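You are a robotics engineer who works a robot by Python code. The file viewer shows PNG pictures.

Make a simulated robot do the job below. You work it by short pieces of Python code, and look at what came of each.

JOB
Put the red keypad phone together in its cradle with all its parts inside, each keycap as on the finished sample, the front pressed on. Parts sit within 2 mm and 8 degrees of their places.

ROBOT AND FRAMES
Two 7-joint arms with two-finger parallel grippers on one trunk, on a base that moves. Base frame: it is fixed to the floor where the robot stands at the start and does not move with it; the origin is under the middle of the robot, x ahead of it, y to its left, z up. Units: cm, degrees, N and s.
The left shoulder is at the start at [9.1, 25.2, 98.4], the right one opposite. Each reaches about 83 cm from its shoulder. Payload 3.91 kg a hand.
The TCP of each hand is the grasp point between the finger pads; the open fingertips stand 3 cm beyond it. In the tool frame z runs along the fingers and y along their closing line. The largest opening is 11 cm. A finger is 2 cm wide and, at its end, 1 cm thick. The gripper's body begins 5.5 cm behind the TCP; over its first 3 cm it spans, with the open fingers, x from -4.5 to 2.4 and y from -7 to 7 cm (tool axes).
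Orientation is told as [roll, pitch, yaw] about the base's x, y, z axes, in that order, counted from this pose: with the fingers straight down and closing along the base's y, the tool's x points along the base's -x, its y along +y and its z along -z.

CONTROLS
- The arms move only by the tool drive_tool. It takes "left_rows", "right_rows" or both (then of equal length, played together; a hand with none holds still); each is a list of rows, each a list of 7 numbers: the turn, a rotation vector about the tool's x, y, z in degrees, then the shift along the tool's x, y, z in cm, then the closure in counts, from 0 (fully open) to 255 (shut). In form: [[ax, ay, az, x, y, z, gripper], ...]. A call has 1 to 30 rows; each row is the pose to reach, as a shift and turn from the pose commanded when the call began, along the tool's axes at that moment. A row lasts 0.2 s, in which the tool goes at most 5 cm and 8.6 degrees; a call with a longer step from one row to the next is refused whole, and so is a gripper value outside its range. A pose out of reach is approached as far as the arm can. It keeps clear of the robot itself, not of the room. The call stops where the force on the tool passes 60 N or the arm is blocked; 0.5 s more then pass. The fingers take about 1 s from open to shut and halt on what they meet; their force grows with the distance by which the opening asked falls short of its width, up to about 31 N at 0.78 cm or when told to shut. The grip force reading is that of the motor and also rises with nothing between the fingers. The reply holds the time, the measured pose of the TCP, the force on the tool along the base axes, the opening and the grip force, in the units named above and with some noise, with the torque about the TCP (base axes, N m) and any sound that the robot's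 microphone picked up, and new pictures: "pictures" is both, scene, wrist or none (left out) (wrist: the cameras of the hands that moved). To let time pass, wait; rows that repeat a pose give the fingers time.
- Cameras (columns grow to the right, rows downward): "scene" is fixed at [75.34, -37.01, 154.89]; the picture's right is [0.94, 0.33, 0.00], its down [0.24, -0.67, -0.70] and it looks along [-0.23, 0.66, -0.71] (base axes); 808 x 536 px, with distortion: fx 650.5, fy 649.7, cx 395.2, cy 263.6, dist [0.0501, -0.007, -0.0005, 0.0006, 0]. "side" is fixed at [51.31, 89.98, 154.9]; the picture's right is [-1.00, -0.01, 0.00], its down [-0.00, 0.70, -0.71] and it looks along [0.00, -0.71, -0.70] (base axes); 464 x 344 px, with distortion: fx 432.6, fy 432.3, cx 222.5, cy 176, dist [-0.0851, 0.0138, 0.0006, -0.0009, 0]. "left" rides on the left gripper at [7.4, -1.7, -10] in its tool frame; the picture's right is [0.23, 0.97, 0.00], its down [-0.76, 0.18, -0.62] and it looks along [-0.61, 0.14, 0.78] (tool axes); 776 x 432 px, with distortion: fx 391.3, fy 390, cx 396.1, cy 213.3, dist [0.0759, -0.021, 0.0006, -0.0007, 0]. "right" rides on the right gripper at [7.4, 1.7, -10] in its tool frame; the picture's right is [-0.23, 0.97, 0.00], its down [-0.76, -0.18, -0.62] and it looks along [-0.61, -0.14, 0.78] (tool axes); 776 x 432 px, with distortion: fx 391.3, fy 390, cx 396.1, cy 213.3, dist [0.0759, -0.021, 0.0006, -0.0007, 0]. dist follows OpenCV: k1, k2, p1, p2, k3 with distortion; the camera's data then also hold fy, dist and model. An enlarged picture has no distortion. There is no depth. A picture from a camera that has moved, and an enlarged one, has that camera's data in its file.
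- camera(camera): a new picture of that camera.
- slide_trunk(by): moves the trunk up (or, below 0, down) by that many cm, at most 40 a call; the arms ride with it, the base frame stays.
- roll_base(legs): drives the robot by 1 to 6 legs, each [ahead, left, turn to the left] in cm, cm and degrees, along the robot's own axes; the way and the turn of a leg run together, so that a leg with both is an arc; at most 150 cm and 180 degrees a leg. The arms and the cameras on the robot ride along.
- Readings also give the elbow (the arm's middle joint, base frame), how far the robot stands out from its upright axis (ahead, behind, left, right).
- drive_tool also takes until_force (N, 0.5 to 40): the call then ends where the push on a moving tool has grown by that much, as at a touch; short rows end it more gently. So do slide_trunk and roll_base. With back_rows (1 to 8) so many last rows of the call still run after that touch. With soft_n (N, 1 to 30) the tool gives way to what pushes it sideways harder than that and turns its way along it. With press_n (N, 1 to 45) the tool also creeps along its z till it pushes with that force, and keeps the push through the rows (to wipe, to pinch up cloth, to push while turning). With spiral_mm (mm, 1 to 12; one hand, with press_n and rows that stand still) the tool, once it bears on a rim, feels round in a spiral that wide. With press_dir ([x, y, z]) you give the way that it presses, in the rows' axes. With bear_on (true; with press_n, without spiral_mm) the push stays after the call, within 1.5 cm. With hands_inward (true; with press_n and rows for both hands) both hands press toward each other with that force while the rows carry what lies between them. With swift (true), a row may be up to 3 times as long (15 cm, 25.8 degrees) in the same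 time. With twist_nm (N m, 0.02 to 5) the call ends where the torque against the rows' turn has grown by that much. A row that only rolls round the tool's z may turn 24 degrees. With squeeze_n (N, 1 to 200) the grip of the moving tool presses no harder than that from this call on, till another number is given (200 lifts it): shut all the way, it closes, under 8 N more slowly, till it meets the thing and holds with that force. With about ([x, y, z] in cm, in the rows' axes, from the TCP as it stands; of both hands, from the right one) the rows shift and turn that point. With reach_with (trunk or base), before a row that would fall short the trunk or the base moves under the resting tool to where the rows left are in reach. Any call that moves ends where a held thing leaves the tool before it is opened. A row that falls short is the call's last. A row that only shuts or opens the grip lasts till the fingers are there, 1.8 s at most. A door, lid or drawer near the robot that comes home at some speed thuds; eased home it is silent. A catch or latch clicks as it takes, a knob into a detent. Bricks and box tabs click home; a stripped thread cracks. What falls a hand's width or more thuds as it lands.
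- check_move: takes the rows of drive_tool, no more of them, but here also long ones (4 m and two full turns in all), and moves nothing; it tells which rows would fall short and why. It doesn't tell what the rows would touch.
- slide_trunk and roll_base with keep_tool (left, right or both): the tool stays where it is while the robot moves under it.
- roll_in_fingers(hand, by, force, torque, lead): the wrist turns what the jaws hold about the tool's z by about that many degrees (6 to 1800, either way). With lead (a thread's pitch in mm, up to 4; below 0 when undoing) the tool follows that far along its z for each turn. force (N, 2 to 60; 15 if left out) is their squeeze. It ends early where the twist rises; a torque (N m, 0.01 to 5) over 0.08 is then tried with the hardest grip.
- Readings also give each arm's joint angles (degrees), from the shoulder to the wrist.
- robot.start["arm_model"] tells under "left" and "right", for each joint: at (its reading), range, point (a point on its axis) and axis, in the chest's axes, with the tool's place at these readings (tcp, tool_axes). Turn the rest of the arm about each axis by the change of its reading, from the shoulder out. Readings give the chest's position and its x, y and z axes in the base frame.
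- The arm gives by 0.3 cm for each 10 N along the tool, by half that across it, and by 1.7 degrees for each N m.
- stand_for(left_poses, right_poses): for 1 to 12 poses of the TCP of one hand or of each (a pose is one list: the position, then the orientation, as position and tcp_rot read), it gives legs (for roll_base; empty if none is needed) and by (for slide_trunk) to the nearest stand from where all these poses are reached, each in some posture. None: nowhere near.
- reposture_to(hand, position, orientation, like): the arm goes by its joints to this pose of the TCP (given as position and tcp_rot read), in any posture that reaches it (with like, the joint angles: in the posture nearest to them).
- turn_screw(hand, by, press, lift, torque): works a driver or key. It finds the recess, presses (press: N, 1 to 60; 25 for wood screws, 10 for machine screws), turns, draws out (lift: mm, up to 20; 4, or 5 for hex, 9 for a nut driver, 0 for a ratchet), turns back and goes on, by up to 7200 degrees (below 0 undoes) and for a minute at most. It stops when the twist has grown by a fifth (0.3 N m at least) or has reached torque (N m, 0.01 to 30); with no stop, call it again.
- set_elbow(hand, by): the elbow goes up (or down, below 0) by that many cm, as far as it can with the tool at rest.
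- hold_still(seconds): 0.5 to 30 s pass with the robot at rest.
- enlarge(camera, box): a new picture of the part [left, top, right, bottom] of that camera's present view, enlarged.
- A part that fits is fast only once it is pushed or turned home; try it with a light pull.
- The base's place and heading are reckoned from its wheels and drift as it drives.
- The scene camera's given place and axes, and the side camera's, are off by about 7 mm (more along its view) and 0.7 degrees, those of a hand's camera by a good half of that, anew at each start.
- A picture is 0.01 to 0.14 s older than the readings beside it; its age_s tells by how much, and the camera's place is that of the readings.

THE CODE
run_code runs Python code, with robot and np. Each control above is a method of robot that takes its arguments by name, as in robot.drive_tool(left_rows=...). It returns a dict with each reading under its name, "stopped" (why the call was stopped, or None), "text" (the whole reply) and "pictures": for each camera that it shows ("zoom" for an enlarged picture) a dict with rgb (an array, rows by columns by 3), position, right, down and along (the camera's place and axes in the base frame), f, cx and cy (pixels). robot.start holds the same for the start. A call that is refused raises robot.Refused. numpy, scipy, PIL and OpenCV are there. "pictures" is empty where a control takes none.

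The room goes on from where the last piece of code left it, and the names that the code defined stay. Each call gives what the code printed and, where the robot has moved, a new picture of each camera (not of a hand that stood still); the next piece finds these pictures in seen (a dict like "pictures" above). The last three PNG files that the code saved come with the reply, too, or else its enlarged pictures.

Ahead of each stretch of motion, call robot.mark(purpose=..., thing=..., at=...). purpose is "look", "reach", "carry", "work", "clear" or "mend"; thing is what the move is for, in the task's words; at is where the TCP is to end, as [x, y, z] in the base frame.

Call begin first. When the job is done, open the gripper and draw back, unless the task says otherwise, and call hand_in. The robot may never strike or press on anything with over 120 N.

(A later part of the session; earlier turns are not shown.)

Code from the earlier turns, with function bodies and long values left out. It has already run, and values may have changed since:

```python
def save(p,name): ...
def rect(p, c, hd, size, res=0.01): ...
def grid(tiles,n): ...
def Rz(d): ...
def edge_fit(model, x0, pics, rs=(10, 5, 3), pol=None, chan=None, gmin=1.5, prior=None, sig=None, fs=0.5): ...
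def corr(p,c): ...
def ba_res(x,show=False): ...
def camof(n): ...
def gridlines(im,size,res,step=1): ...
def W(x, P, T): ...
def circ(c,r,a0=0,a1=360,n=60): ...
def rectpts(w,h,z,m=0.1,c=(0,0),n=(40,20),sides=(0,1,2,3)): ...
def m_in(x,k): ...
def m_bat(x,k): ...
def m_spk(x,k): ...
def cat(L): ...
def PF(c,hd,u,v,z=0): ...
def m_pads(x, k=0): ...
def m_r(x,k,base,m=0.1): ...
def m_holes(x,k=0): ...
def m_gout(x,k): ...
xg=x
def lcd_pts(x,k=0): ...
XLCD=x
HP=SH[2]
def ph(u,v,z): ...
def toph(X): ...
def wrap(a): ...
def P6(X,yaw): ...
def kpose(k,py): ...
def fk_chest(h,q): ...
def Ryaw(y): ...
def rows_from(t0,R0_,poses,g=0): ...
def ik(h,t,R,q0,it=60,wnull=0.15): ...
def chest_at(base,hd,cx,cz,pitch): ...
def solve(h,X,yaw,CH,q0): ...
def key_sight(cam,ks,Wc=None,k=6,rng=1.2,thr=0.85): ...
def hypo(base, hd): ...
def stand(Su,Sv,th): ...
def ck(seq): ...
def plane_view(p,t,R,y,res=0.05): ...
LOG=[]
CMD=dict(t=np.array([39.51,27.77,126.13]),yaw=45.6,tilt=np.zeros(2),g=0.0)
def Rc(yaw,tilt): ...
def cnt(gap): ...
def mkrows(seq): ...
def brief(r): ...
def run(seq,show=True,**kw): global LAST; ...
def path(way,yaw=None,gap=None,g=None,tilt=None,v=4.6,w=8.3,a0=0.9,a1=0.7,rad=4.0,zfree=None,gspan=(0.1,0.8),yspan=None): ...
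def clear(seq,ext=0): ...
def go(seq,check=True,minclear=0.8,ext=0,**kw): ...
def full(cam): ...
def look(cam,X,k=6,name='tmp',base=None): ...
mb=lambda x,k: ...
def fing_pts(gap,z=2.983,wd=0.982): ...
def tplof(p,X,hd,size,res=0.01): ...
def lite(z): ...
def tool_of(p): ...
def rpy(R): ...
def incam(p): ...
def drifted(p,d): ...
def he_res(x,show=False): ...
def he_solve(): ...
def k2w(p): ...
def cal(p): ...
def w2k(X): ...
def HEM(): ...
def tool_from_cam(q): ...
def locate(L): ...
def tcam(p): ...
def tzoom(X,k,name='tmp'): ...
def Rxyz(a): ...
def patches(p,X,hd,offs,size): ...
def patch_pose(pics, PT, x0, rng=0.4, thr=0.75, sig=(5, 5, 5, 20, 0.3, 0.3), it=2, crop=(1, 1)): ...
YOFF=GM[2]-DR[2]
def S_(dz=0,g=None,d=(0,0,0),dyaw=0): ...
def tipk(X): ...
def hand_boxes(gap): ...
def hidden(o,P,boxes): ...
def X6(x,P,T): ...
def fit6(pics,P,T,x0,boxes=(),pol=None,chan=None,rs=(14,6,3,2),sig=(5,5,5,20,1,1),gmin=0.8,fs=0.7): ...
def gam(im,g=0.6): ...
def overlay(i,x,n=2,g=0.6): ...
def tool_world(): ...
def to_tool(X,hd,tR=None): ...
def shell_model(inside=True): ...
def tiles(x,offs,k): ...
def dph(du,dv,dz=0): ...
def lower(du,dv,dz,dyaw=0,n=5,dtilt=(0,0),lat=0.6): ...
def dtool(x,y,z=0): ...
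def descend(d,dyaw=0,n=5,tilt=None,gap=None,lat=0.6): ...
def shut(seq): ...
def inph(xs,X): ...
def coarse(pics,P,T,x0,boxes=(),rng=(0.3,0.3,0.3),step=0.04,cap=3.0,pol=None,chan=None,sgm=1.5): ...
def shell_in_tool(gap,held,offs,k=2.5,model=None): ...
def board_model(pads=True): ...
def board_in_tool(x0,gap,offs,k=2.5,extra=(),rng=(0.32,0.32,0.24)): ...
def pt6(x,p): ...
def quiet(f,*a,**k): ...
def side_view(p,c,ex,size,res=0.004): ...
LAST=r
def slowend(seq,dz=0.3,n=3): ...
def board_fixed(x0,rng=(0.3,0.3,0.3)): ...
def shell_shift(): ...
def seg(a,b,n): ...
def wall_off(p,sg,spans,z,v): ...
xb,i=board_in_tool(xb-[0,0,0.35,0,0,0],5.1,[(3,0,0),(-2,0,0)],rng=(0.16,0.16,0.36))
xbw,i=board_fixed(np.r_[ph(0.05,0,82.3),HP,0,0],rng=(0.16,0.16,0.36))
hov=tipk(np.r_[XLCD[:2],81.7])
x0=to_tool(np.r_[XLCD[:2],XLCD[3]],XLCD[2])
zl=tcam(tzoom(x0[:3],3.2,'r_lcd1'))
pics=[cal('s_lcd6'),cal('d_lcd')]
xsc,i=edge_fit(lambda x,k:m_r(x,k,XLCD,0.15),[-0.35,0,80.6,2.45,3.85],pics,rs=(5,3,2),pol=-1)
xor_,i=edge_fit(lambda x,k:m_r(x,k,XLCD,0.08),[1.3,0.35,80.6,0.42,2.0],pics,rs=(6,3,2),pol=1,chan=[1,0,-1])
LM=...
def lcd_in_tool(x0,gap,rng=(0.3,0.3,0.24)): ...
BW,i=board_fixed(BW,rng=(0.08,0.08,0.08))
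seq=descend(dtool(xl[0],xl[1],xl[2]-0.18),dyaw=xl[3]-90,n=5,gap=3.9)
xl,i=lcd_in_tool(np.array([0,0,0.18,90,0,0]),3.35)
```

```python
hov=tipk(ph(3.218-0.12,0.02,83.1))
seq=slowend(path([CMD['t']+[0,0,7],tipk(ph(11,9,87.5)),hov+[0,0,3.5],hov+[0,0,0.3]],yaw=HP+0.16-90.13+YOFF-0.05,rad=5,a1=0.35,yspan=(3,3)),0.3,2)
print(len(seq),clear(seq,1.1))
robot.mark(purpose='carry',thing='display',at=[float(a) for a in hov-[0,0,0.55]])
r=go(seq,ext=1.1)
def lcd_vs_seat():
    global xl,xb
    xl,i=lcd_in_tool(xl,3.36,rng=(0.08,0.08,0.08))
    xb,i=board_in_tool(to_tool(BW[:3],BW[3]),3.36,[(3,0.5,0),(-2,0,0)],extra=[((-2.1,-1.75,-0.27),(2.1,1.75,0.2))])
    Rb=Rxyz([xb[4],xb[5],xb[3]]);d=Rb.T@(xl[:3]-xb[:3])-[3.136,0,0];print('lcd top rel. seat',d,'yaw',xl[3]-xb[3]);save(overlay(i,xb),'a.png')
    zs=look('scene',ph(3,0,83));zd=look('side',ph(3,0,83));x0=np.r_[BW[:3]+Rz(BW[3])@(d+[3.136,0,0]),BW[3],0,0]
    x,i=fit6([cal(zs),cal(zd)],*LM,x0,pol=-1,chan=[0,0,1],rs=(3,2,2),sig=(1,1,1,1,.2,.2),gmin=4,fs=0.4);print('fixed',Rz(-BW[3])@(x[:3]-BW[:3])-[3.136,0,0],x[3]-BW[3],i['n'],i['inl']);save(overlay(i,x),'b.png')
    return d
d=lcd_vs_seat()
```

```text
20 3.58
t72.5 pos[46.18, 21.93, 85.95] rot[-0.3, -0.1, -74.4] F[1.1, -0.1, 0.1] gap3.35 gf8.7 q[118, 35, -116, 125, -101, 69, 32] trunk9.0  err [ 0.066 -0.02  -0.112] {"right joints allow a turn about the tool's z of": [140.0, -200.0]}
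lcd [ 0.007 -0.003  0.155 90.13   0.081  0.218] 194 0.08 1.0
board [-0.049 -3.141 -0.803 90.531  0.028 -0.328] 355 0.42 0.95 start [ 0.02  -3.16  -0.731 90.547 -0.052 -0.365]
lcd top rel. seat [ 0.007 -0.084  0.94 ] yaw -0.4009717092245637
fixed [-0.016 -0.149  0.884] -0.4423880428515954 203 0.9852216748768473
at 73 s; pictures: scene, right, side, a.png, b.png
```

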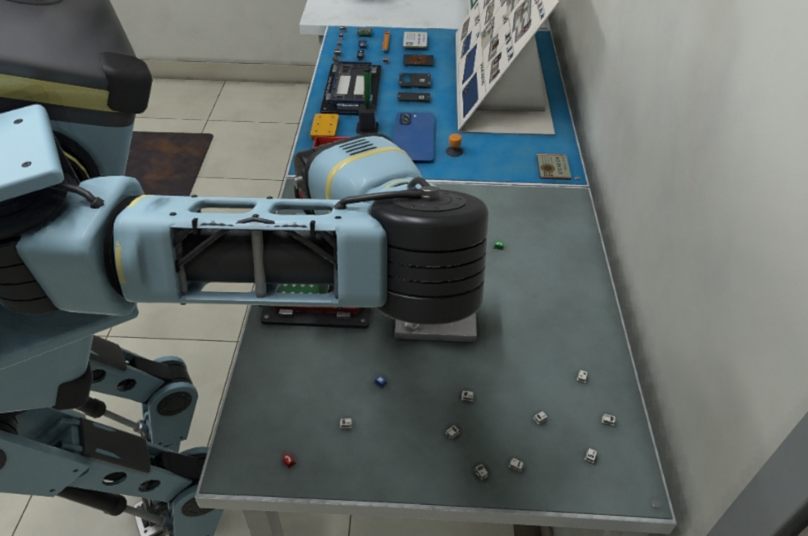

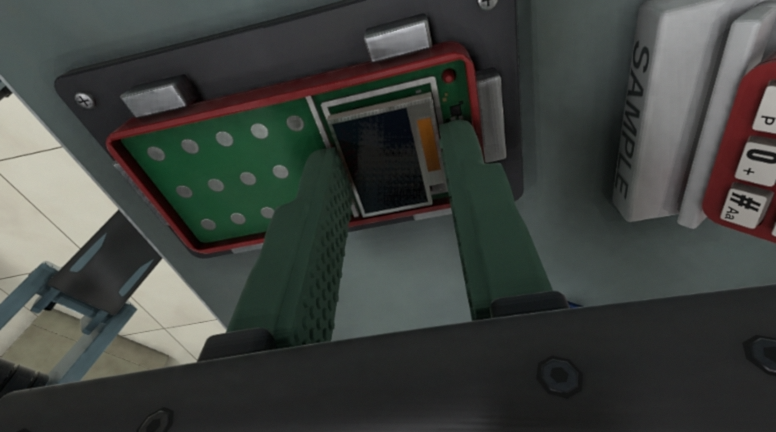

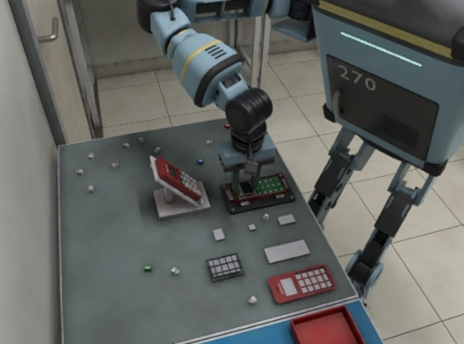

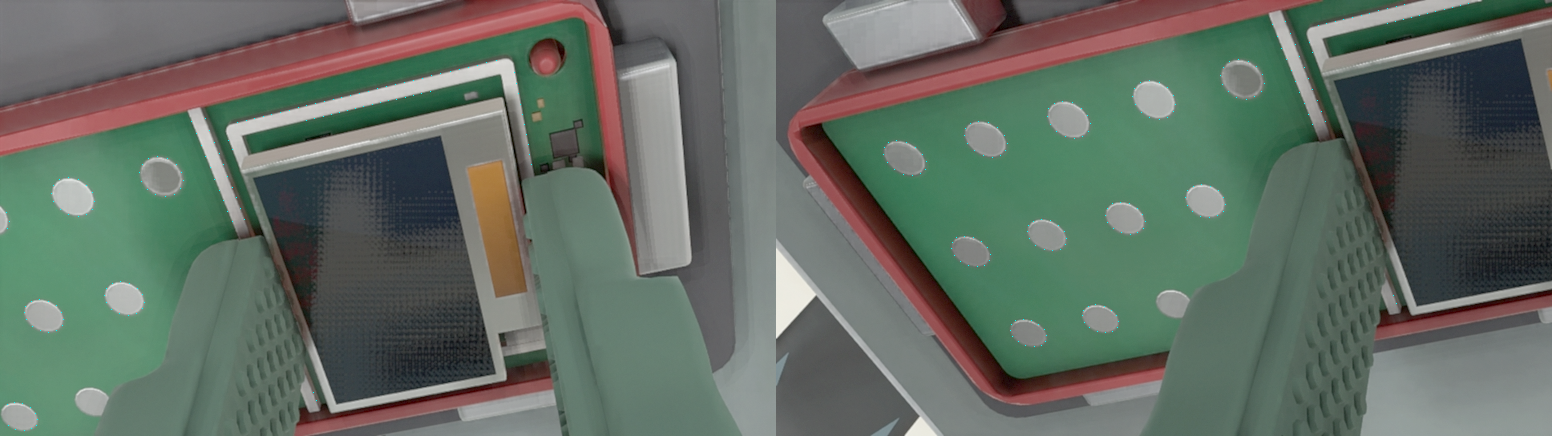

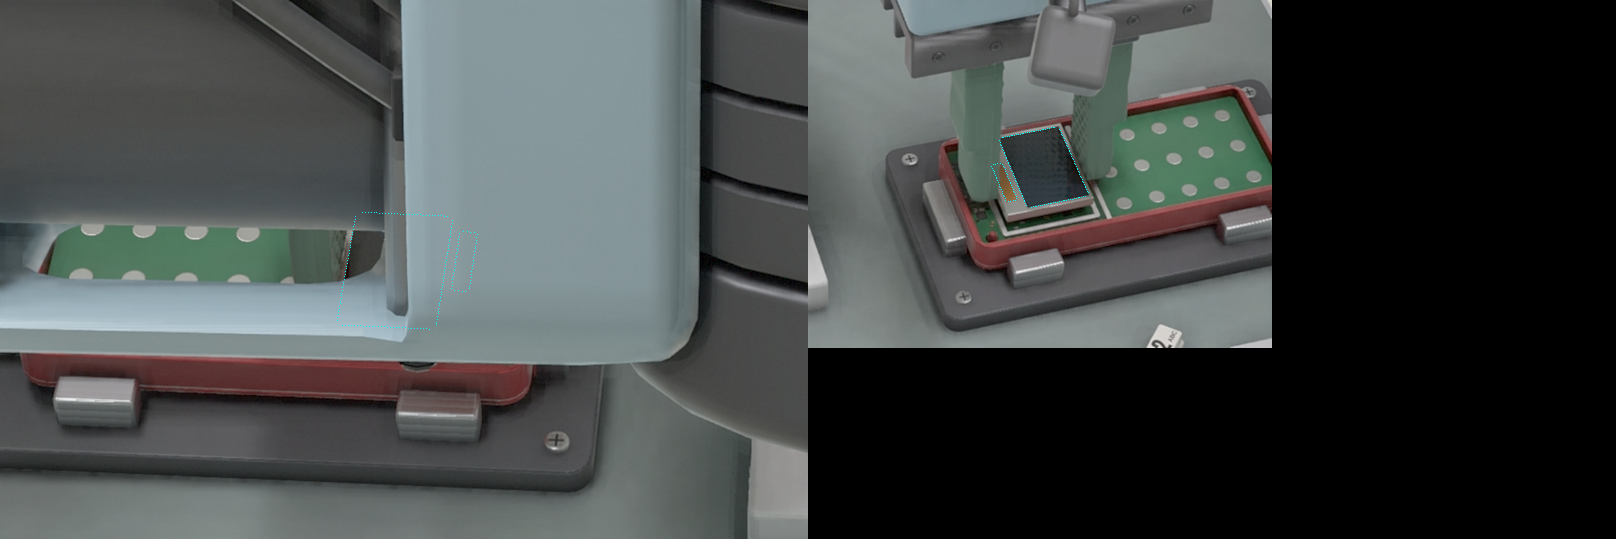

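```python
REC=[]
def step(du,dv,dz,dyaw=0,n=4,**kw):
    seq=[(CMD['t']+dph(du*min(1,(i+1)/2),dv*min(1,(i+1)/2),dz*(i+1)/n),CMD['yaw']+dyaw*min(1,(i+1)/2),CMD['tilt'].copy(),CMD['g']) for i in range(n)]
    return run(seq,**kw)
r=step(0,0.05,-0.27,0.35);d=lcd_vs_seat()
```

```text
t73.5 pos[46.17, 21.94, 85.78] rot[0.3, 0.0, -73.9] F[-0.4, 0.4, 0.0] gap3.35 gf8.7 q[118, 35, -116, 125, -102, 69, 32] trunk9.0  err [ 0.07  -0.058 -0.012] {"right joints allow a turn about the tool's z of": [140.0, -200.0]}
lcd [ 0.007 -0.003  0.155 90.131  0.075  0.219] 194 0.08 1.0
board [-0.031 -3.141 -0.554 90.04   0.008  0.186] 348 0.41 0.95 start [ 0.015 -2.994 -0.515 90.036  0.065  0.241]
lcd top rel. seat [ 0.    -0.039  0.719] yaw 0.09090510599889967
fixed [-0.017 -0.094  0.687] 0.038796680548497164 202 0.9752475247524752
at 74 s; pictures: scene, side, a.png, b.png
```

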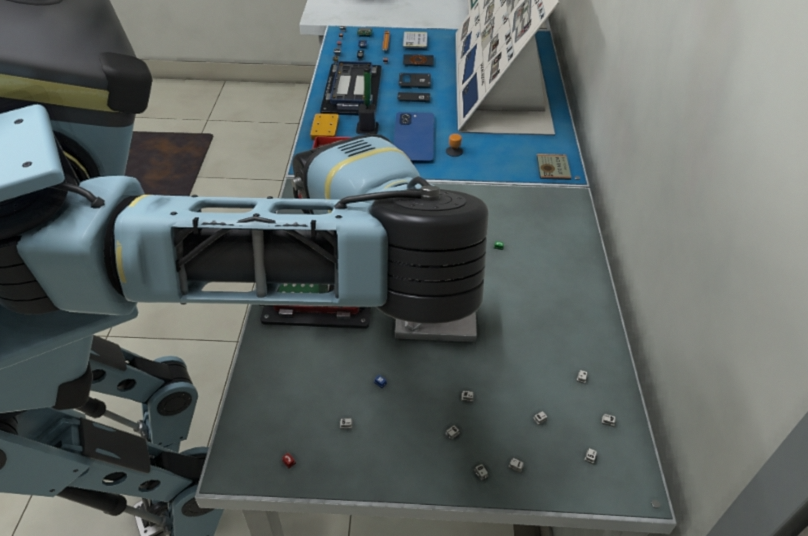

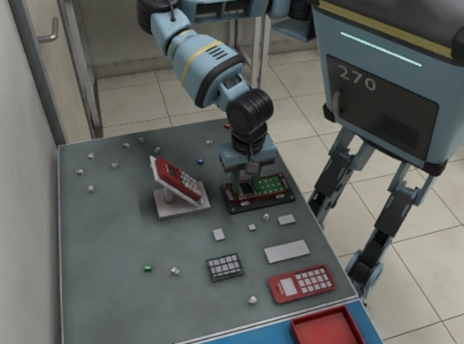

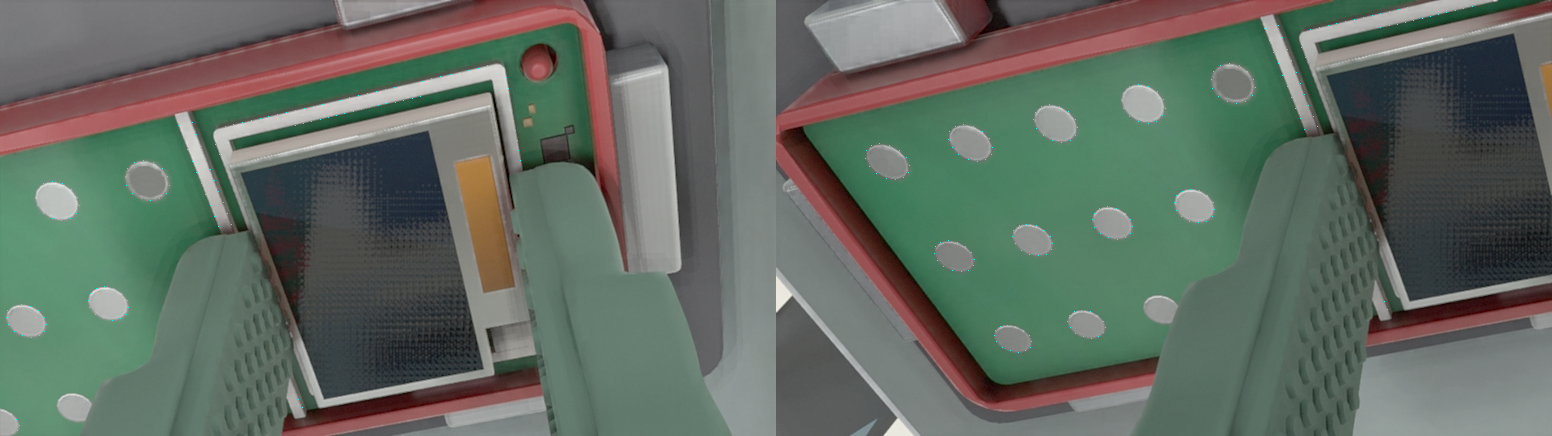

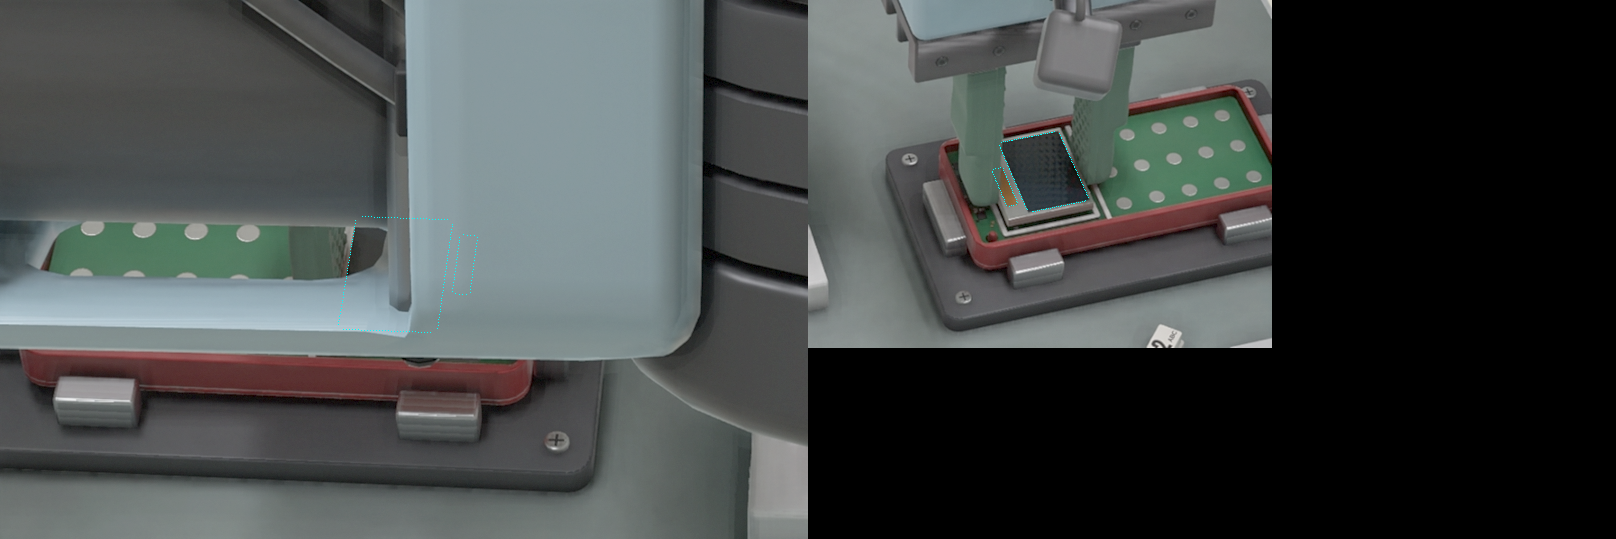

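```python
r=step(0.005,0.035,-0.25,0);d=lcd_vs_seat()
```

```text
t74.5 pos[46.11, 22.08, 85.62] rot[0.3, 0.1, -73.9] F[0.5, 0.5, 2.8] gap3.35 gf8.3 q[118, 35, -116, 125, -102, 69, 32] trunk9.0  err [0.015 0.047 0.078] {"right joints allow a turn about the tool's z of": [140.0, -200.0]}
lcd [ 0.007 -0.003  0.156 90.132  0.082  0.183] 194 0.07 1.0
board [ 0.093 -3.256 -0.394 90.015  0.054  0.289] 323 0.35 0.94 start [ 0.153 -3.174 -0.26  90.17  -0.061  0.214]
lcd top rel. seat [0.114 0.086 0.566] yaw 0.11770351540874913
fixed [0.09  0.019 0.467] 0.03234624959230459 202 0.9752475247524752
at 75 s; pictures: scene, side, a.png, b.png
```

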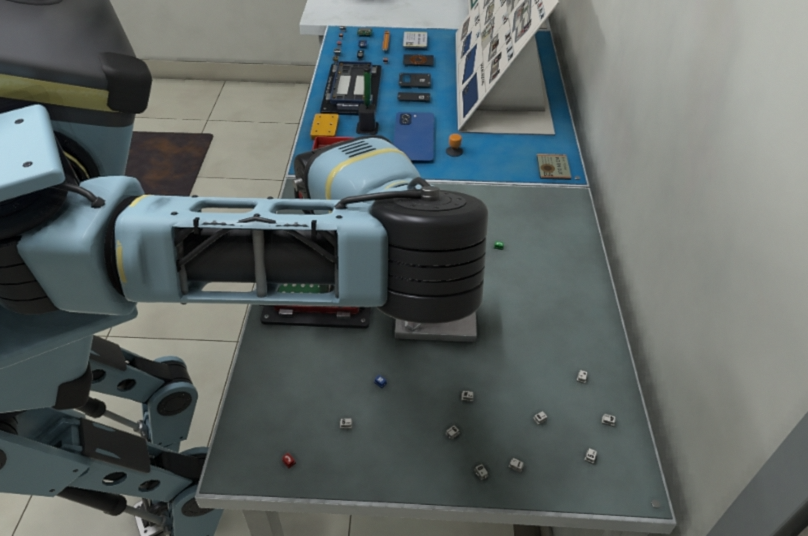

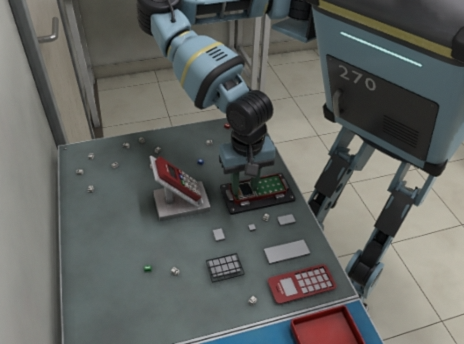

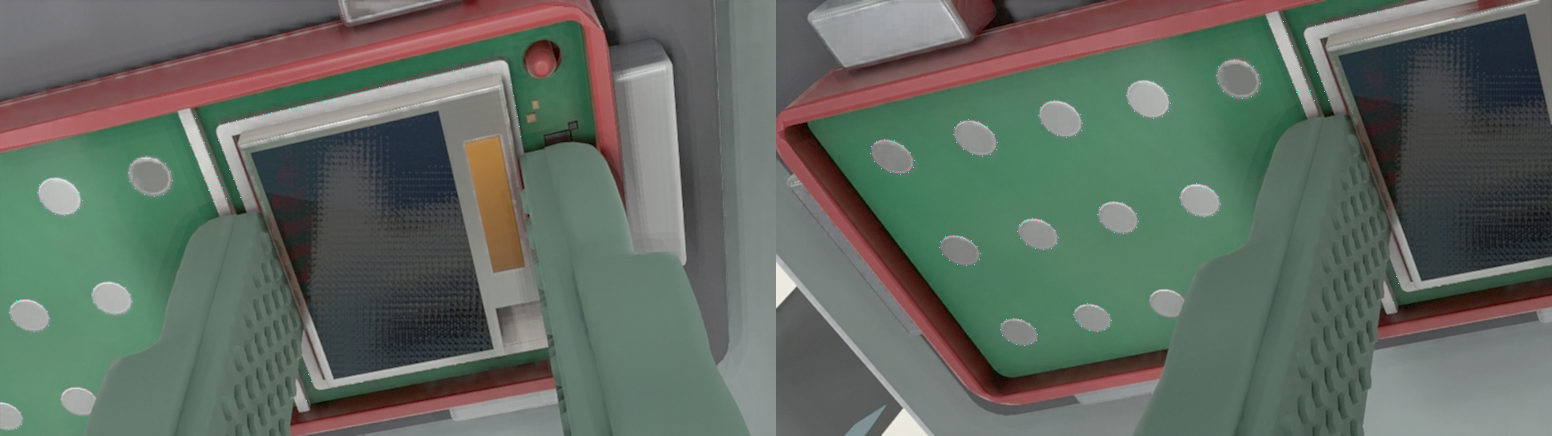

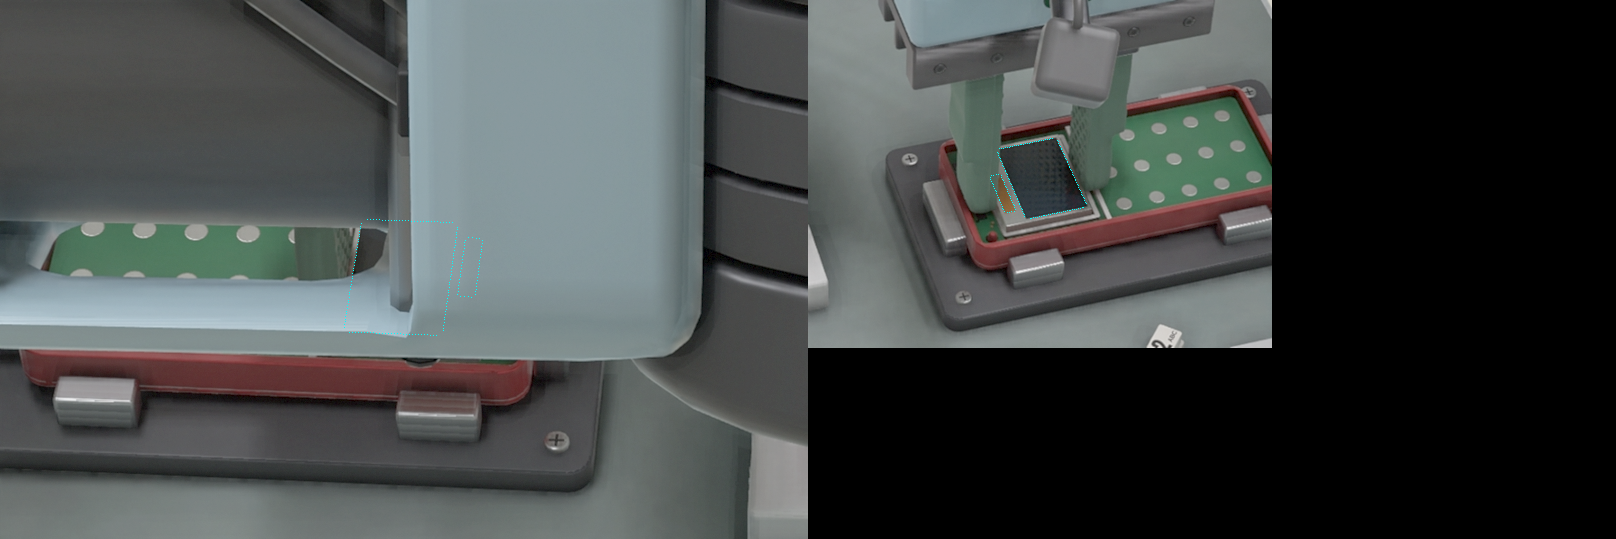

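```python
for n,(c,r) in enumerate(LOG):
    print(n,r['time_s'],toph(c['t']),round(c['yaw'],2),'rd',Rz(-HP)@(np.array(r['right_position'])-c['t']),r['right_tcp_rot'],r['right_joint angles'],r['chest position'],r['robot x, y, heading'])
CHn=(np.array(LAST['chest position']),np.array(LAST['chest axes']).T)
def jac(r):
    q=r['right_joint angles'];A=np.array(r['chest axes']).T;p,R,pts=fk_chest('right',q);tip=p+R@[0,0,3];M=Rz(-HP)@A
    return np.array([np.r_[M@np.cross(a,tip-o)*np.pi/180,M@a] for o,a in pts]).T
J=jac(LAST);print(J*np.r_[[0.1]*6][:,None]);print(np.linalg.pinv(J*np.r_[1,1,1,.3,.3,.3][:,None])[:,:3]);print(np.linalg.svd(J)[2][-1])
```

```text
0 11.8 [28.728 -8.873 88.5  ] -164.66 rd [ 0.006 -0.038 -0.07 ] [-0.2, -0.3, -164.5] [123.2, 48.3, -119.3, 87.3, -82.2, 68.0, 66.0] [13.51, 7.98, 117.09] [10.48, 5.49, 45.7]
1 16.6 [28.712 -9.101 83.2  ] -164.93 rd [0.009 0.038 0.   ] [0.0, 0.2, -164.8] [117.1, 46.7, -119.7, 84.4, -84.9, 62.7, 66.3] [13.52, 7.99, 117.09] [10.48, 5.49, 45.7]
2 17.6 [28.712 -9.101 83.39 ] -164.93 rd [0.187 0.039 0.04 ] [0.0, 0.2, -164.8] [117.2, 46.8, -119.7, 84.5, -84.9, 62.9, 66.4] [13.52, 7.99, 117.09] [10.48, 5.49, 45.7]
3 22.2 [-2.164 -0.104 86.115] -74.15 rd [ 0.026 -0.048 -0.045] [0.1, 0.2, -74.0] [119.2, 28.8, -118.8, 131.3, -104.9, 67.4, 44.1] [13.52, 7.98, 117.23] [10.48, 5.49, 45.7]
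4 23.6 [-2.344 -0.081 84.825] -74.19 rd [ 0.159 -0.016 -0.035] [0.1, 0.1, -74.0] [117.3, 28.1, -119.6, 130.3, -107.0, 67.0, 44.7] [13.53, 7.97, 117.23] [10.48, 5.49, 45.7]
5 24.2 [-2.344 -0.081 84.825] -74.19 rd [ 0.158  0.015 -0.025] [0.2, 0.1, -74.0] [117.3, 28.1, -119.6, 130.3, -107.0, 67.0, 44.7] [13.52, 7.97, 117.23] [10.48, 5.49, 45.7]
6 28.3 [36.229 -0.195 85.547] -74.19 rd [ 0.108 -0.075 -0.117] [0.0, 0.2, -74.1] [109.5, 26.2, -107.9, 47.0, -79.0, 72.6, -40.4] [13.52, 7.97, 117.28] [10.48, 5.49, 45.7]
7 30.8 [36.17  -0.095 83.377] -74.19 rd [ 0.027 -0.01  -0.067] [-0.1, 0.2, -74.1] [107.1, 24.9, -107.8, 44.6, -79.2, 71.0, -41.3] [13.51, 7.96, 117.28] [10.48, 5.49, 45.7]
8 35.2 [ 3.29  -0.097 85.412] -74.19 rd [ 0.049 -0.012 -0.072] [-0.1, 0.2, -74.1] [119.8, 34.2, -118.9, 124.9, -101.8, 66.2, 31.9] [13.55, 8.07, 116.78] [10.48, 5.49, 45.7]
9 36.3 [ 3.31  -0.007 84.912] -74.19 rd [-0.033  0.083  0.028] [0.0, 0.2, -74.1] [119.2, 33.8, -119.0, 124.3, -102.3, 66.0, 32.0] [13.54, 8.07, 116.78] [10.48, 5.49, 45.7]
10 37.0 [ 3.33  -0.087 84.812] -74.19 rd [ 0.001 -0.05  -0.032] [0.0, 0.1, -74.0] [118.8, 33.6, -119.9, 123.8, -102.6, 65.1, 31.8] [13.59, 8.08, 117.2] [10.48, 5.49, 45.7]
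11 37.6 [ 3.33  -0.087 84.812] -74.19 rd [ 0.01  -0.053 -0.042] [-0.1, 0.1, -74.0] [118.8, 33.7, -119.9, 123.8, -102.5, 65.0, 31.6] [13.57, 8.06, 117.19] [10.48, 5.49, 45.7]
12 41.5 [ 2.183 17.363 85.269] -161.9 rd [ 0.131  0.048 -0.039] [0.0, -0.2, -162.1] [113.7, 7.0, -110.2, 91.8, -91.0, 69.6, 112.7] [13.5, 7.95, 117.05] [10.48, 5.49, 45.7]
13 43.0 [ 1.976 17.447 84.058] -161.56 rd [0.097 0.138 0.072] [-0.1, -0.2, -161.5] [112.5, 6.2, -110.8, 90.8, -92.0, 68.9, 112.4] [13.5, 7.95, 117.05] [10.48, 5.49, 45.7]
14 43.6 [ 2.014 17.346 83.98 ] -161.69 rd [ 0.061  0.031 -0.05 ] [-0.1, -0.2, -161.5] [112.4, 6.4, -111.0, 91.1, -92.2, 68.7, 112.5] [13.5, 7.95, 117.05] [10.48, 5.49, 45.7]
15 44.6 [ 2.014 17.346 84.18 ] -161.69 rd [-0.083  0.072 -0.03 ] [-0.1, -0.2, -161.5] [112.6, 6.5, -110.9, 91.2, -92.1, 68.8, 112.6] [13.5, 7.95, 117.05] [10.48, 5.49, 45.7]
16 47.6 [ 2.014 17.346 84.02 ] -162.19 rd [ 0.084 -0.07   0.03 ] [-0.1, -0.1, -162.0] [112.5, 6.6, -110.9, 91.1, -92.2, 68.8, 113.0] [13.49, 7.94, 117.05] [10.48, 5.49, 45.7]
17 48.8 [ 2.014 17.346 84.44 ] -162.19 rd [ 0.098  0.051 -0.1  ] [-0.1, -0.1, -162.0] [112.8, 6.5, -110.6, 91.2, -91.9, 69.1, 113.0] [13.5, 7.95, 117.05] [10.48, 5.49, 45.7]
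18 49.8 [ 2.108 16.967 84.29 ] -163.14 rd [ 0.063 -0.086 -0.01 ] [0.0, -0.1, -163.2] [112.8, 7.3, -110.8, 92.2, -92.3, 68.9, 114.4] [13.5, 7.95, 117.05] [10.48, 5.49, 45.7]
19 50.5 [ 2.107 17.027 84.29 ] -163.14 rd [ 0.044  0.109 -0.09 ] [0.0, -0.1, -163.3] [112.8, 7.1, -110.8, 92.0, -92.2, 69.0, 114.3] [13.5, 7.95, 117.05] [10.48, 5.49, 45.7]
20 51.2 [ 2.107 17.027 84.104] -163.14 rd [ 0.085 -0.111  0.236] [0.0, -0.1, -163.2] [112.6, 7.1, -110.9, 91.9, -92.3, 68.9, 114.3] [13.5, 7.95, 117.05] [10.48, 5.49, 45.7]
21 52.4 [ 2.107 17.027 84.019] -163.14 rd [-0.049  0.001 -0.009] [0.0, -0.1, -163.2] [112.5, 7.0, -110.9, 91.9, -92.5, 68.8, 114.5] [13.5, 7.94, 117.05] [10.48, 5.49, 45.7]
22 53.0 [ 2.107 17.027 84.019] -163.14 rd [-0.063  0.026 -0.009] [0.0, 0.0, -163.2] [112.5, 7.0, -110.9, 91.9, -92.5, 68.8, 114.5] [13.49, 7.94, 117.05] [10.48, 5.49, 45.7]
23 54.0 [ 2.107 17.027 84.819] -163.14 rd [ 0.166 -0.009  0.071] [0.0, -0.1, -163.2] [114.1, 6.9, -111.4, 92.3, -91.0, 68.5, 114.4] [13.51, 7.96, 117.04] [10.48, 5.49, 45.7]
24 57.6 [ 2.239 -0.123 86.463] -164.43 rd [0.076 0.112 0.027] [0.2, 0.2, -164.3] [119.1, 33.6, -117.5, 126.3, -101.8, 67.8, 123.9] [13.66, 8.04, 117.33] [10.48, 5.49, 45.7]
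25 59.1 [ 2.22  -0.103 85.913] -164.37 rd [-0.008 -0.055 -0.093] [0.1, 0.2, -164.3] [118.3, 33.4, -117.8, 125.8, -102.6, 67.5, 124.0] [13.66, 8.04, 117.33] [10.48, 5.49, 45.7]
26 59.8 [ 2.239 -0.133 85.823] -164.32 rd [-0.004 -0.011  0.027] [0.1, 0.2, -164.3] [118.3, 33.6, -117.9, 126.0, -102.7, 67.5, 124.0] [13.66, 8.03, 117.33] [10.48, 5.49, 45.7]
27 60.7 [ 2.244 -0.123 85.713] -164.32 rd [ 0.163 -0.112  0.037] [0.1, 0.1, -164.2] [118.1, 33.6, -118.0, 125.8, -102.9, 67.4, 123.8] [13.65, 8.03, 117.33] [10.48, 5.49, 45.7]
28 61.5 [ 2.244 -0.123 85.713] -164.32 rd [ 0.163 -0.112  0.047] [0.1, 0.1, -164.2] [118.1, 33.6, -118.0, 125.8, -102.9, 67.4, 123.7] [13.66, 8.04, 117.33] [10.48, 5.49, 45.7]
29 66.1 [33.167  8.107 84.651] -83.99 rd [ 0.116  0.018 -0.061] [0.0, -0.1, -84.1] [106.4, 13.2, -104.7, 36.1, -81.0, 74.6, -27.6] [13.65, 8.03, 117.37] [10.48, 5.49, 45.7]
30 68.1 [33.096  8.303 83.402] -83.75 rd [ 0.137 -0.028 -0.022] [0.0, -0.2, -83.8] [105.1, 12.0, -104.6, 33.9, -81.1, 73.7, -28.9] [13.65, 8.02, 117.37] [10.48, 5.49, 45.7]
31 72.5 [ 3.114 -0.107 86.062] -74.17 rd [ 0.058 -0.037 -0.112] [-0.3, -0.1, -74.4] [118.4, 35.1, -116.1, 125.3, -101.2, 68.7, 31.5] [13.65, 8.03, 116.88] [10.48, 5.49, 45.7]
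32 73.5 [ 3.115 -0.057 85.792] -73.82 rd [ 0.051 -0.075 -0.012] [0.3, 0.0, -73.9] [118.2, 34.8, -116.3, 125.4, -102.1, 68.8, 31.7] [13.65, 8.03, 116.88] [10.48, 5.49, 45.7]
33 74.5 [ 3.12  -0.022 85.542] -73.82 rd [0.027 0.041 0.078] [0.3, 0.1, -73.9] [117.9, 34.6, -116.4, 124.9, -102.3, 68.6, 31.5] [13.64, 8.02, 116.88] [10.48, 5.49, 45.7]
[[ 0.051  0.043  0.003 -0.065 -0.03   0.02  -0.   ]
 [ 0.029 -0.034  0.06  -0.02  -0.019 -0.033 -0.   ]
 [ 0.054  0.001  0.047  0.009 -0.     0.     0.   ]
 [ 0.049  0.005  0.099 -0.001 -0.049 -0.085  0.   ]
 [-0.087  0.003 -0.009  0.042  0.079 -0.052 -0.   ]
 [ 0.    -0.1    0.005  0.091 -0.037 -0.    -0.1  ]]
[[ 0.228 -0.228  1.128]
 [ 0.745 -1.653  0.346]
 [-0.046  0.583  0.69 ]
 [-1.284 -1.551  0.698]
 [ 0.706  0.723  1.385]
 [-0.275  0.049  0.682]
 [-2.173  0.003 -0.187]]
[-0.532  0.217  0.599  0.    -0.187  0.511 -0.12 ]
at 75 s; pictures: none, as the robot has not moved
```

```python
r=run([S_(0,d=dph(-0.04,-0.033)),S_(0,d=dph(-0.08,-0.065))]);d=lcd_vs_seat()
```

```text
t75.0 pos[46.06, 22.07, 85.62] rot[0.4, 0.1, -73.9] F[0.9, -0.7, 2.4] gap3.35 gf8.6 q[118, 35, -116, 125, -102, 69, 32] trunk9.0  err [0.024 0.121 0.078] {"right joints allow a turn about the tool's z of": [140.0, -200.0]}
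lcd [ 0.007 -0.002  0.157 90.121  0.077  0.139] 194 0.07 1.0
board [ 0.095 -3.254 -0.379 90.027  0.061  0.416] 321 0.36 0.94 start [ 0.156 -3.052 -0.31  90.097 -0.117  0.366]
lcd top rel. seat [0.112 0.087 0.559] yaw 0.0944627523645778
fixed [0.085 0.018 0.46 ] 0.017858738674149777 202 0.9653465346534653
at 75 s; pictures: scene, side, a.png, b.png
```

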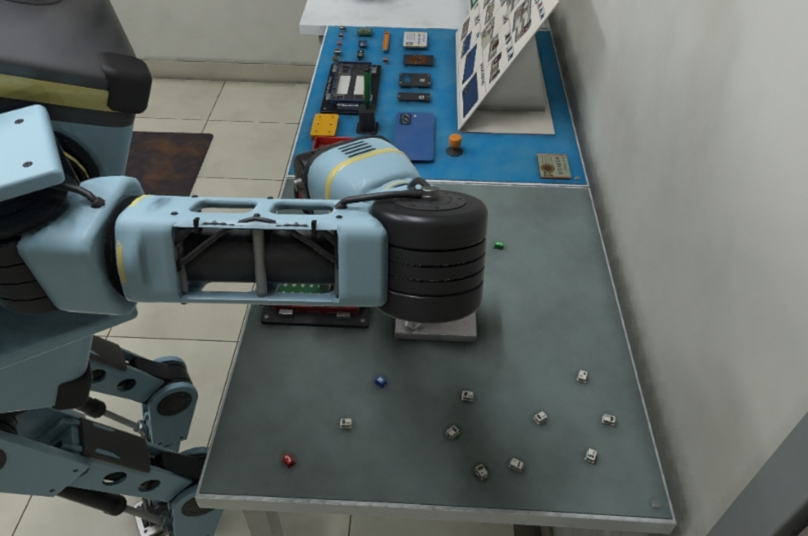

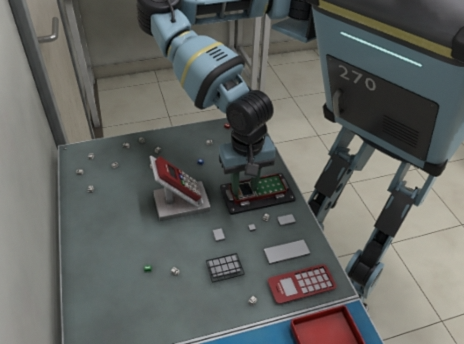

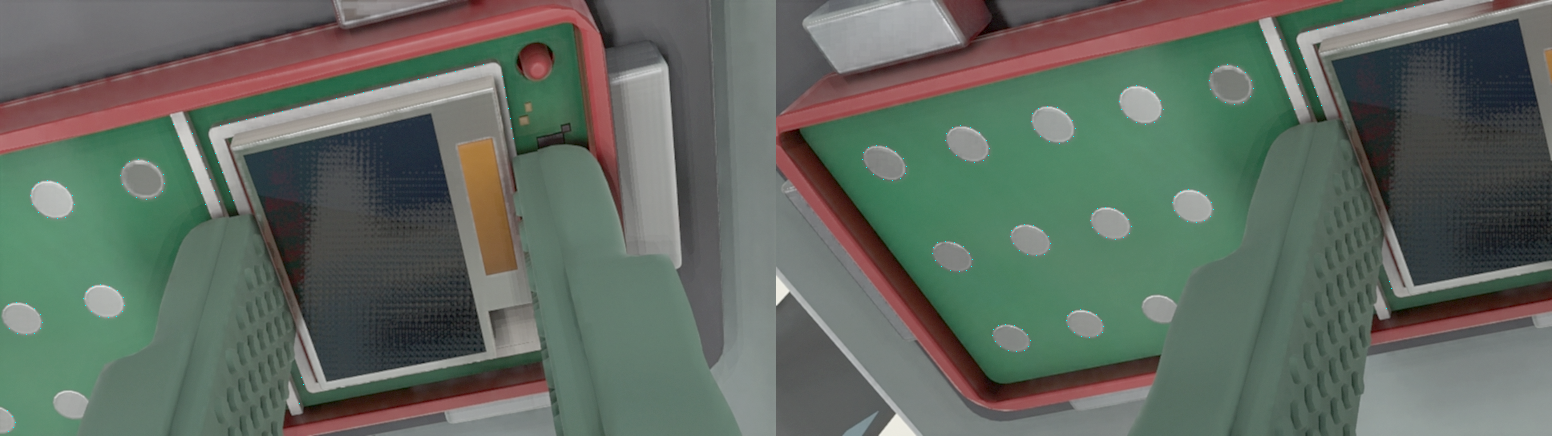

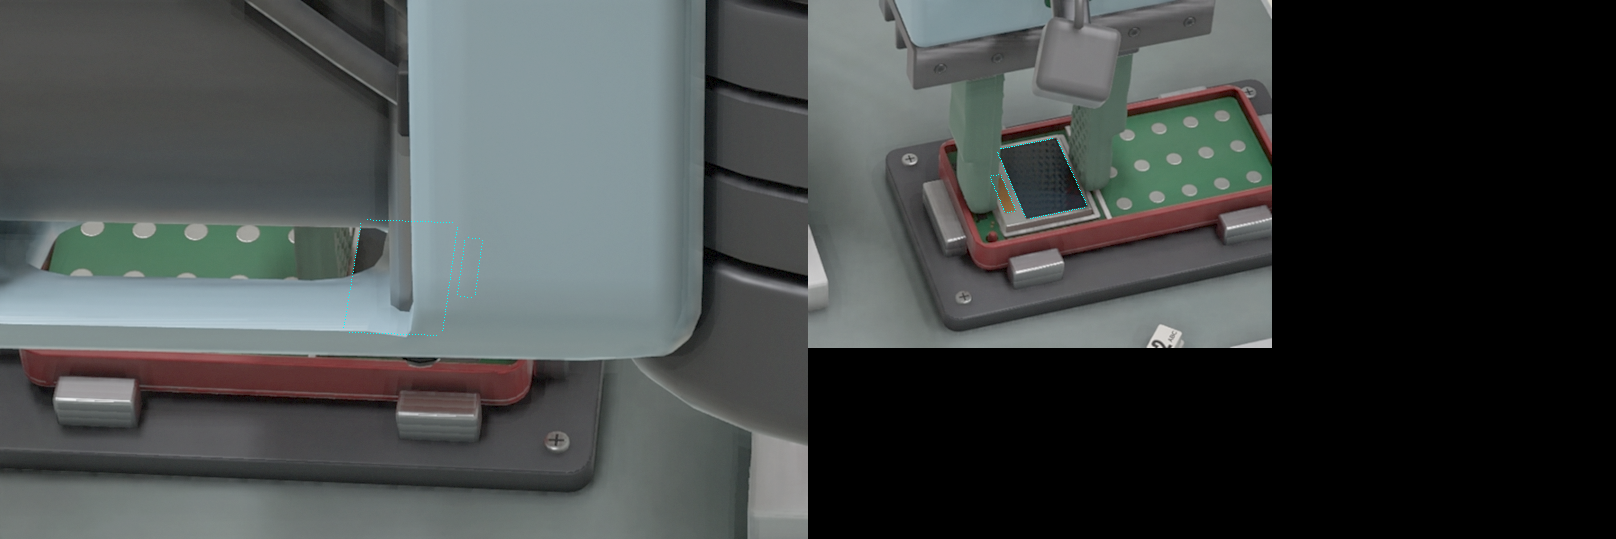

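```python
r=run([S_(0.01,d=dph(-0.04,-0.03)),S_(0.02,d=dph(-0.08,-0.06))]);d=lcd_vs_seat()
```

```text
t75.9 pos[46.17, 21.85, 85.6] rot[0.3, 0.0, -73.9] F[0.7, -0.4, 0.5] gap3.35 gf8.7 q[118, 35, -116, 125, -103, 69, 32] trunk9.0  err [ 0.195 -0.019  0.038] {"right joints allow a turn about the tool's z of": [140.0, -200.0]}
lcd [ 0.007 -0.003  0.157 90.124  0.08   0.131] 194 0.07 1.0
board [-0.003 -3.113 -0.247 90.026  0.106  0.259] 325 0.38 0.94 start [-0.012 -2.891 -0.192 90.108 -0.061  0.322]
lcd top rel. seat [-0.027 -0.01   0.418] yaw 0.09832310807750844
fixed [-0.142 -0.094  0.345] 0.016062301252780742 202 0.9752475247524752
at 76 s; pictures: scene, side, a.png, b.png
```

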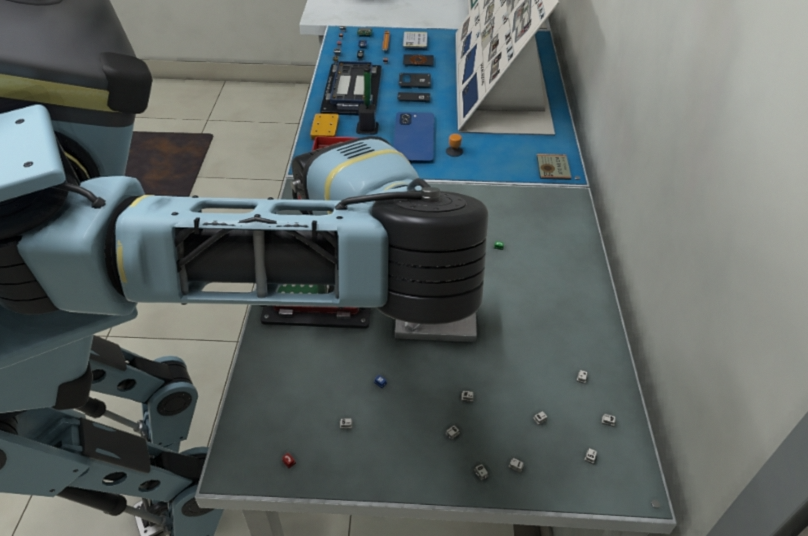

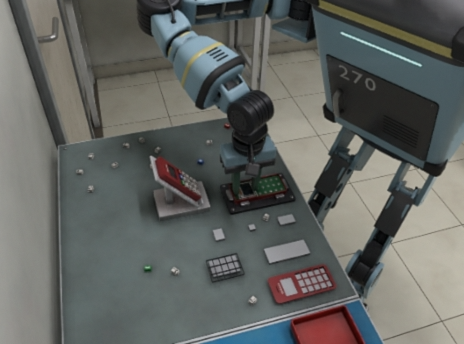

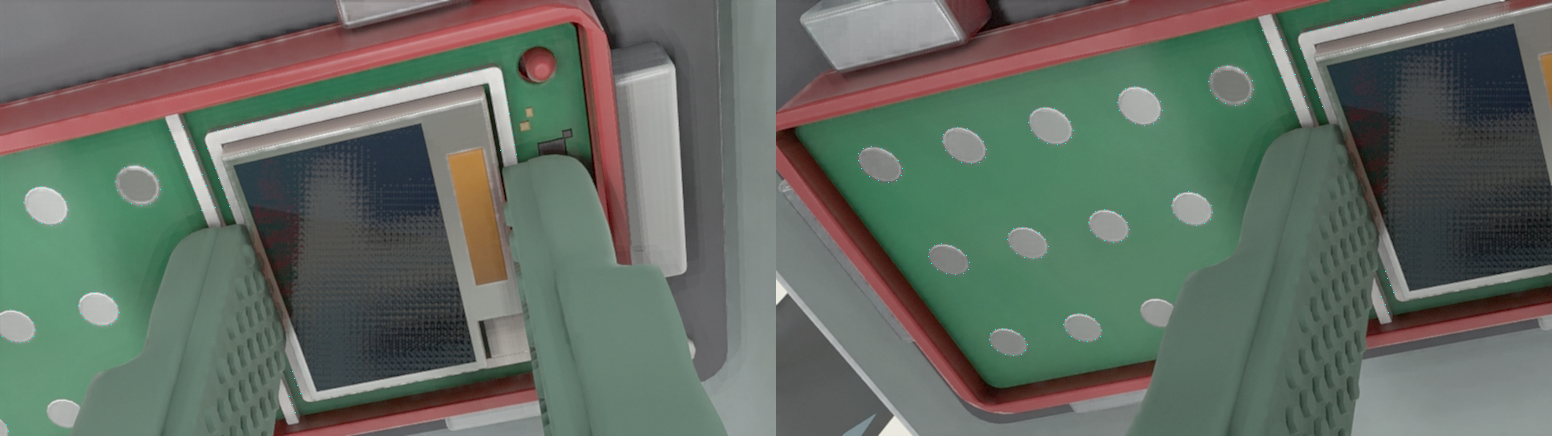

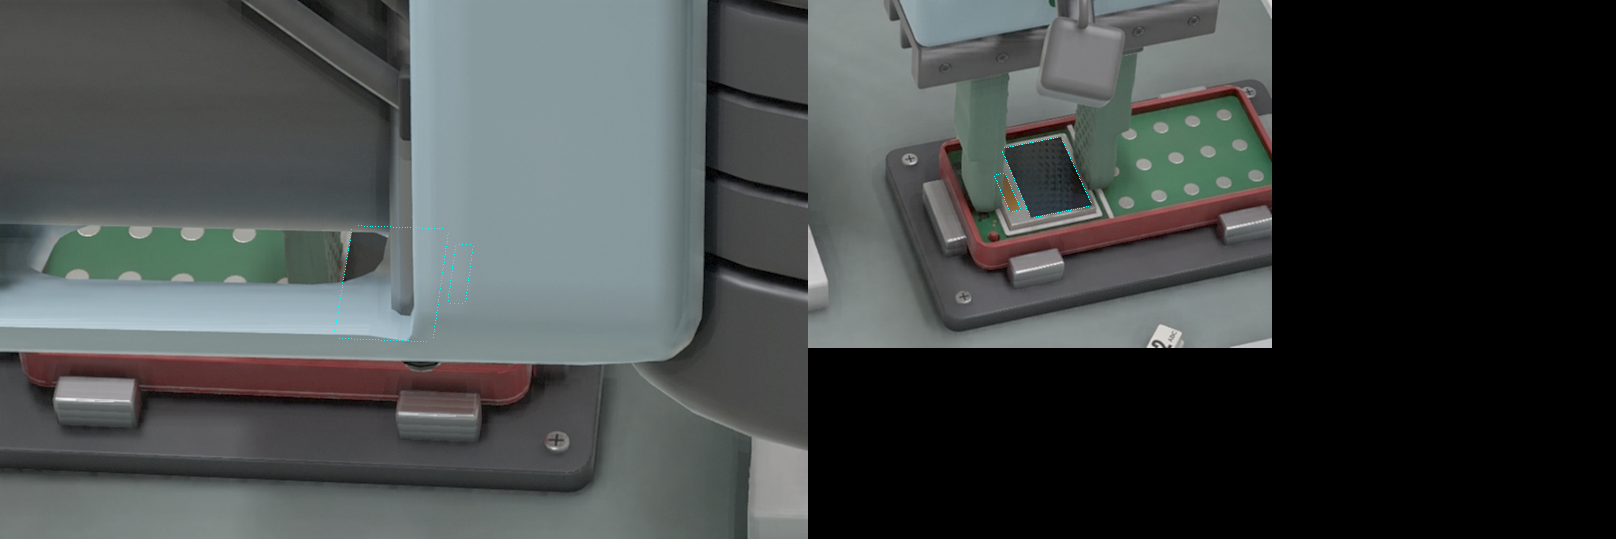

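```python
robot.mark(purpose='clear',thing='display',at=[float(a) for a in CMD['t']+[0,0,3]])
r=run([S_(0,cnt(3.72))])
ZG=81.261
hov=tipk(np.r_[xg[:2],ZG+1.3])+dph(-0.12,0.1)
seq=path([CMD['t']+[0,0,5],hov+[0,0,5],hov],yaw=xg[2]-180+YOFF,gap=6.1,rad=3,a1=0.8,gspan=(0.3,0.8),yspan=(2,3))
print(len(seq),clear(seq))
robot.mark(purpose='reach',thing='key frame',at=[float(a) for a in hov-[0,0,1.4]])
r=go(seq)
BW,i=board_fixed(BW,rng=(0.16,0.16,0.08))
zs=look('scene',ph(3,0,82.7));zd=look('side',ph(3,0,82.7))
x,i=fit6([cal(zs),cal(zd)],*LM,np.r_[BW[:3]+Rz(BW[3])@[3.136,0,0.41],BW[3],0,0],pol=-1,chan=[0,0,1],rs=(3,2,2),sig=(1,1,1,1,1,1),gmin=4,fs=0.4);print('display',Rz(-BW[3])@(x[:3]-BW[:3])-[3.136,0,0],x[3:]-[BW[3],0,0],i['n'],i['inl']);save(overlay(i,x),'b.png')
x0=to_tool(np.r_[xg[:2],ZG],xg[2]);zg=tcam(tzoom(x0[:3]+[-0.8,0,0],2.1));print(x0)
save(grid([gam(zg['rgb'],0.5),gridlines(gam(rect(zg,x0[:3],x0[3],(7.6,6),0.01),0.5),0,0.01)],2),'a.png')
```

```text
t76.2 pos[46.18, 21.86, 85.6] rot[0.3, 0.0, -73.9] F[0.3, 0.0, -0.4] gap3.73 gf0.0 q[118, 35, -116, 125, -103, 69, 32] trunk9.0  err [ 0.205 -0.009  0.038] {'left_mean force': [0.28, 0.44, 0.17], 'right_mean force': [-0.05, 0.31, -0.28], "right joints allow a turn about the tool's z of": [140.0, -200.0]}
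16 4.62
t79.9 pos[50.65, 41.89, 85.54] rot[0.0, -0.2, -163.7] F[0.0, -0.1, 0.6] gap6.13 gf0.0 q[111, 10, -108, 74, -87, 72, 94] trunk9.0  err [ 0.055 -0.044  0.015] {"right joints allow a turn about the tool's z of": [80.0, -260.0]}
fixed cams [-0.015 -0.023 82.266] [0.214 0.163 0.01 ] 774 0.21 0.95
display [-0.004 -0.036  0.398] [-0.016  0.045 -0.075] 239 0.891213389121339
[   0.057   -0.015   -1.192 -179.894   -0.01    -0.02 ]
at 80 s; pictures: scene, right, side, b.png, a.png
```

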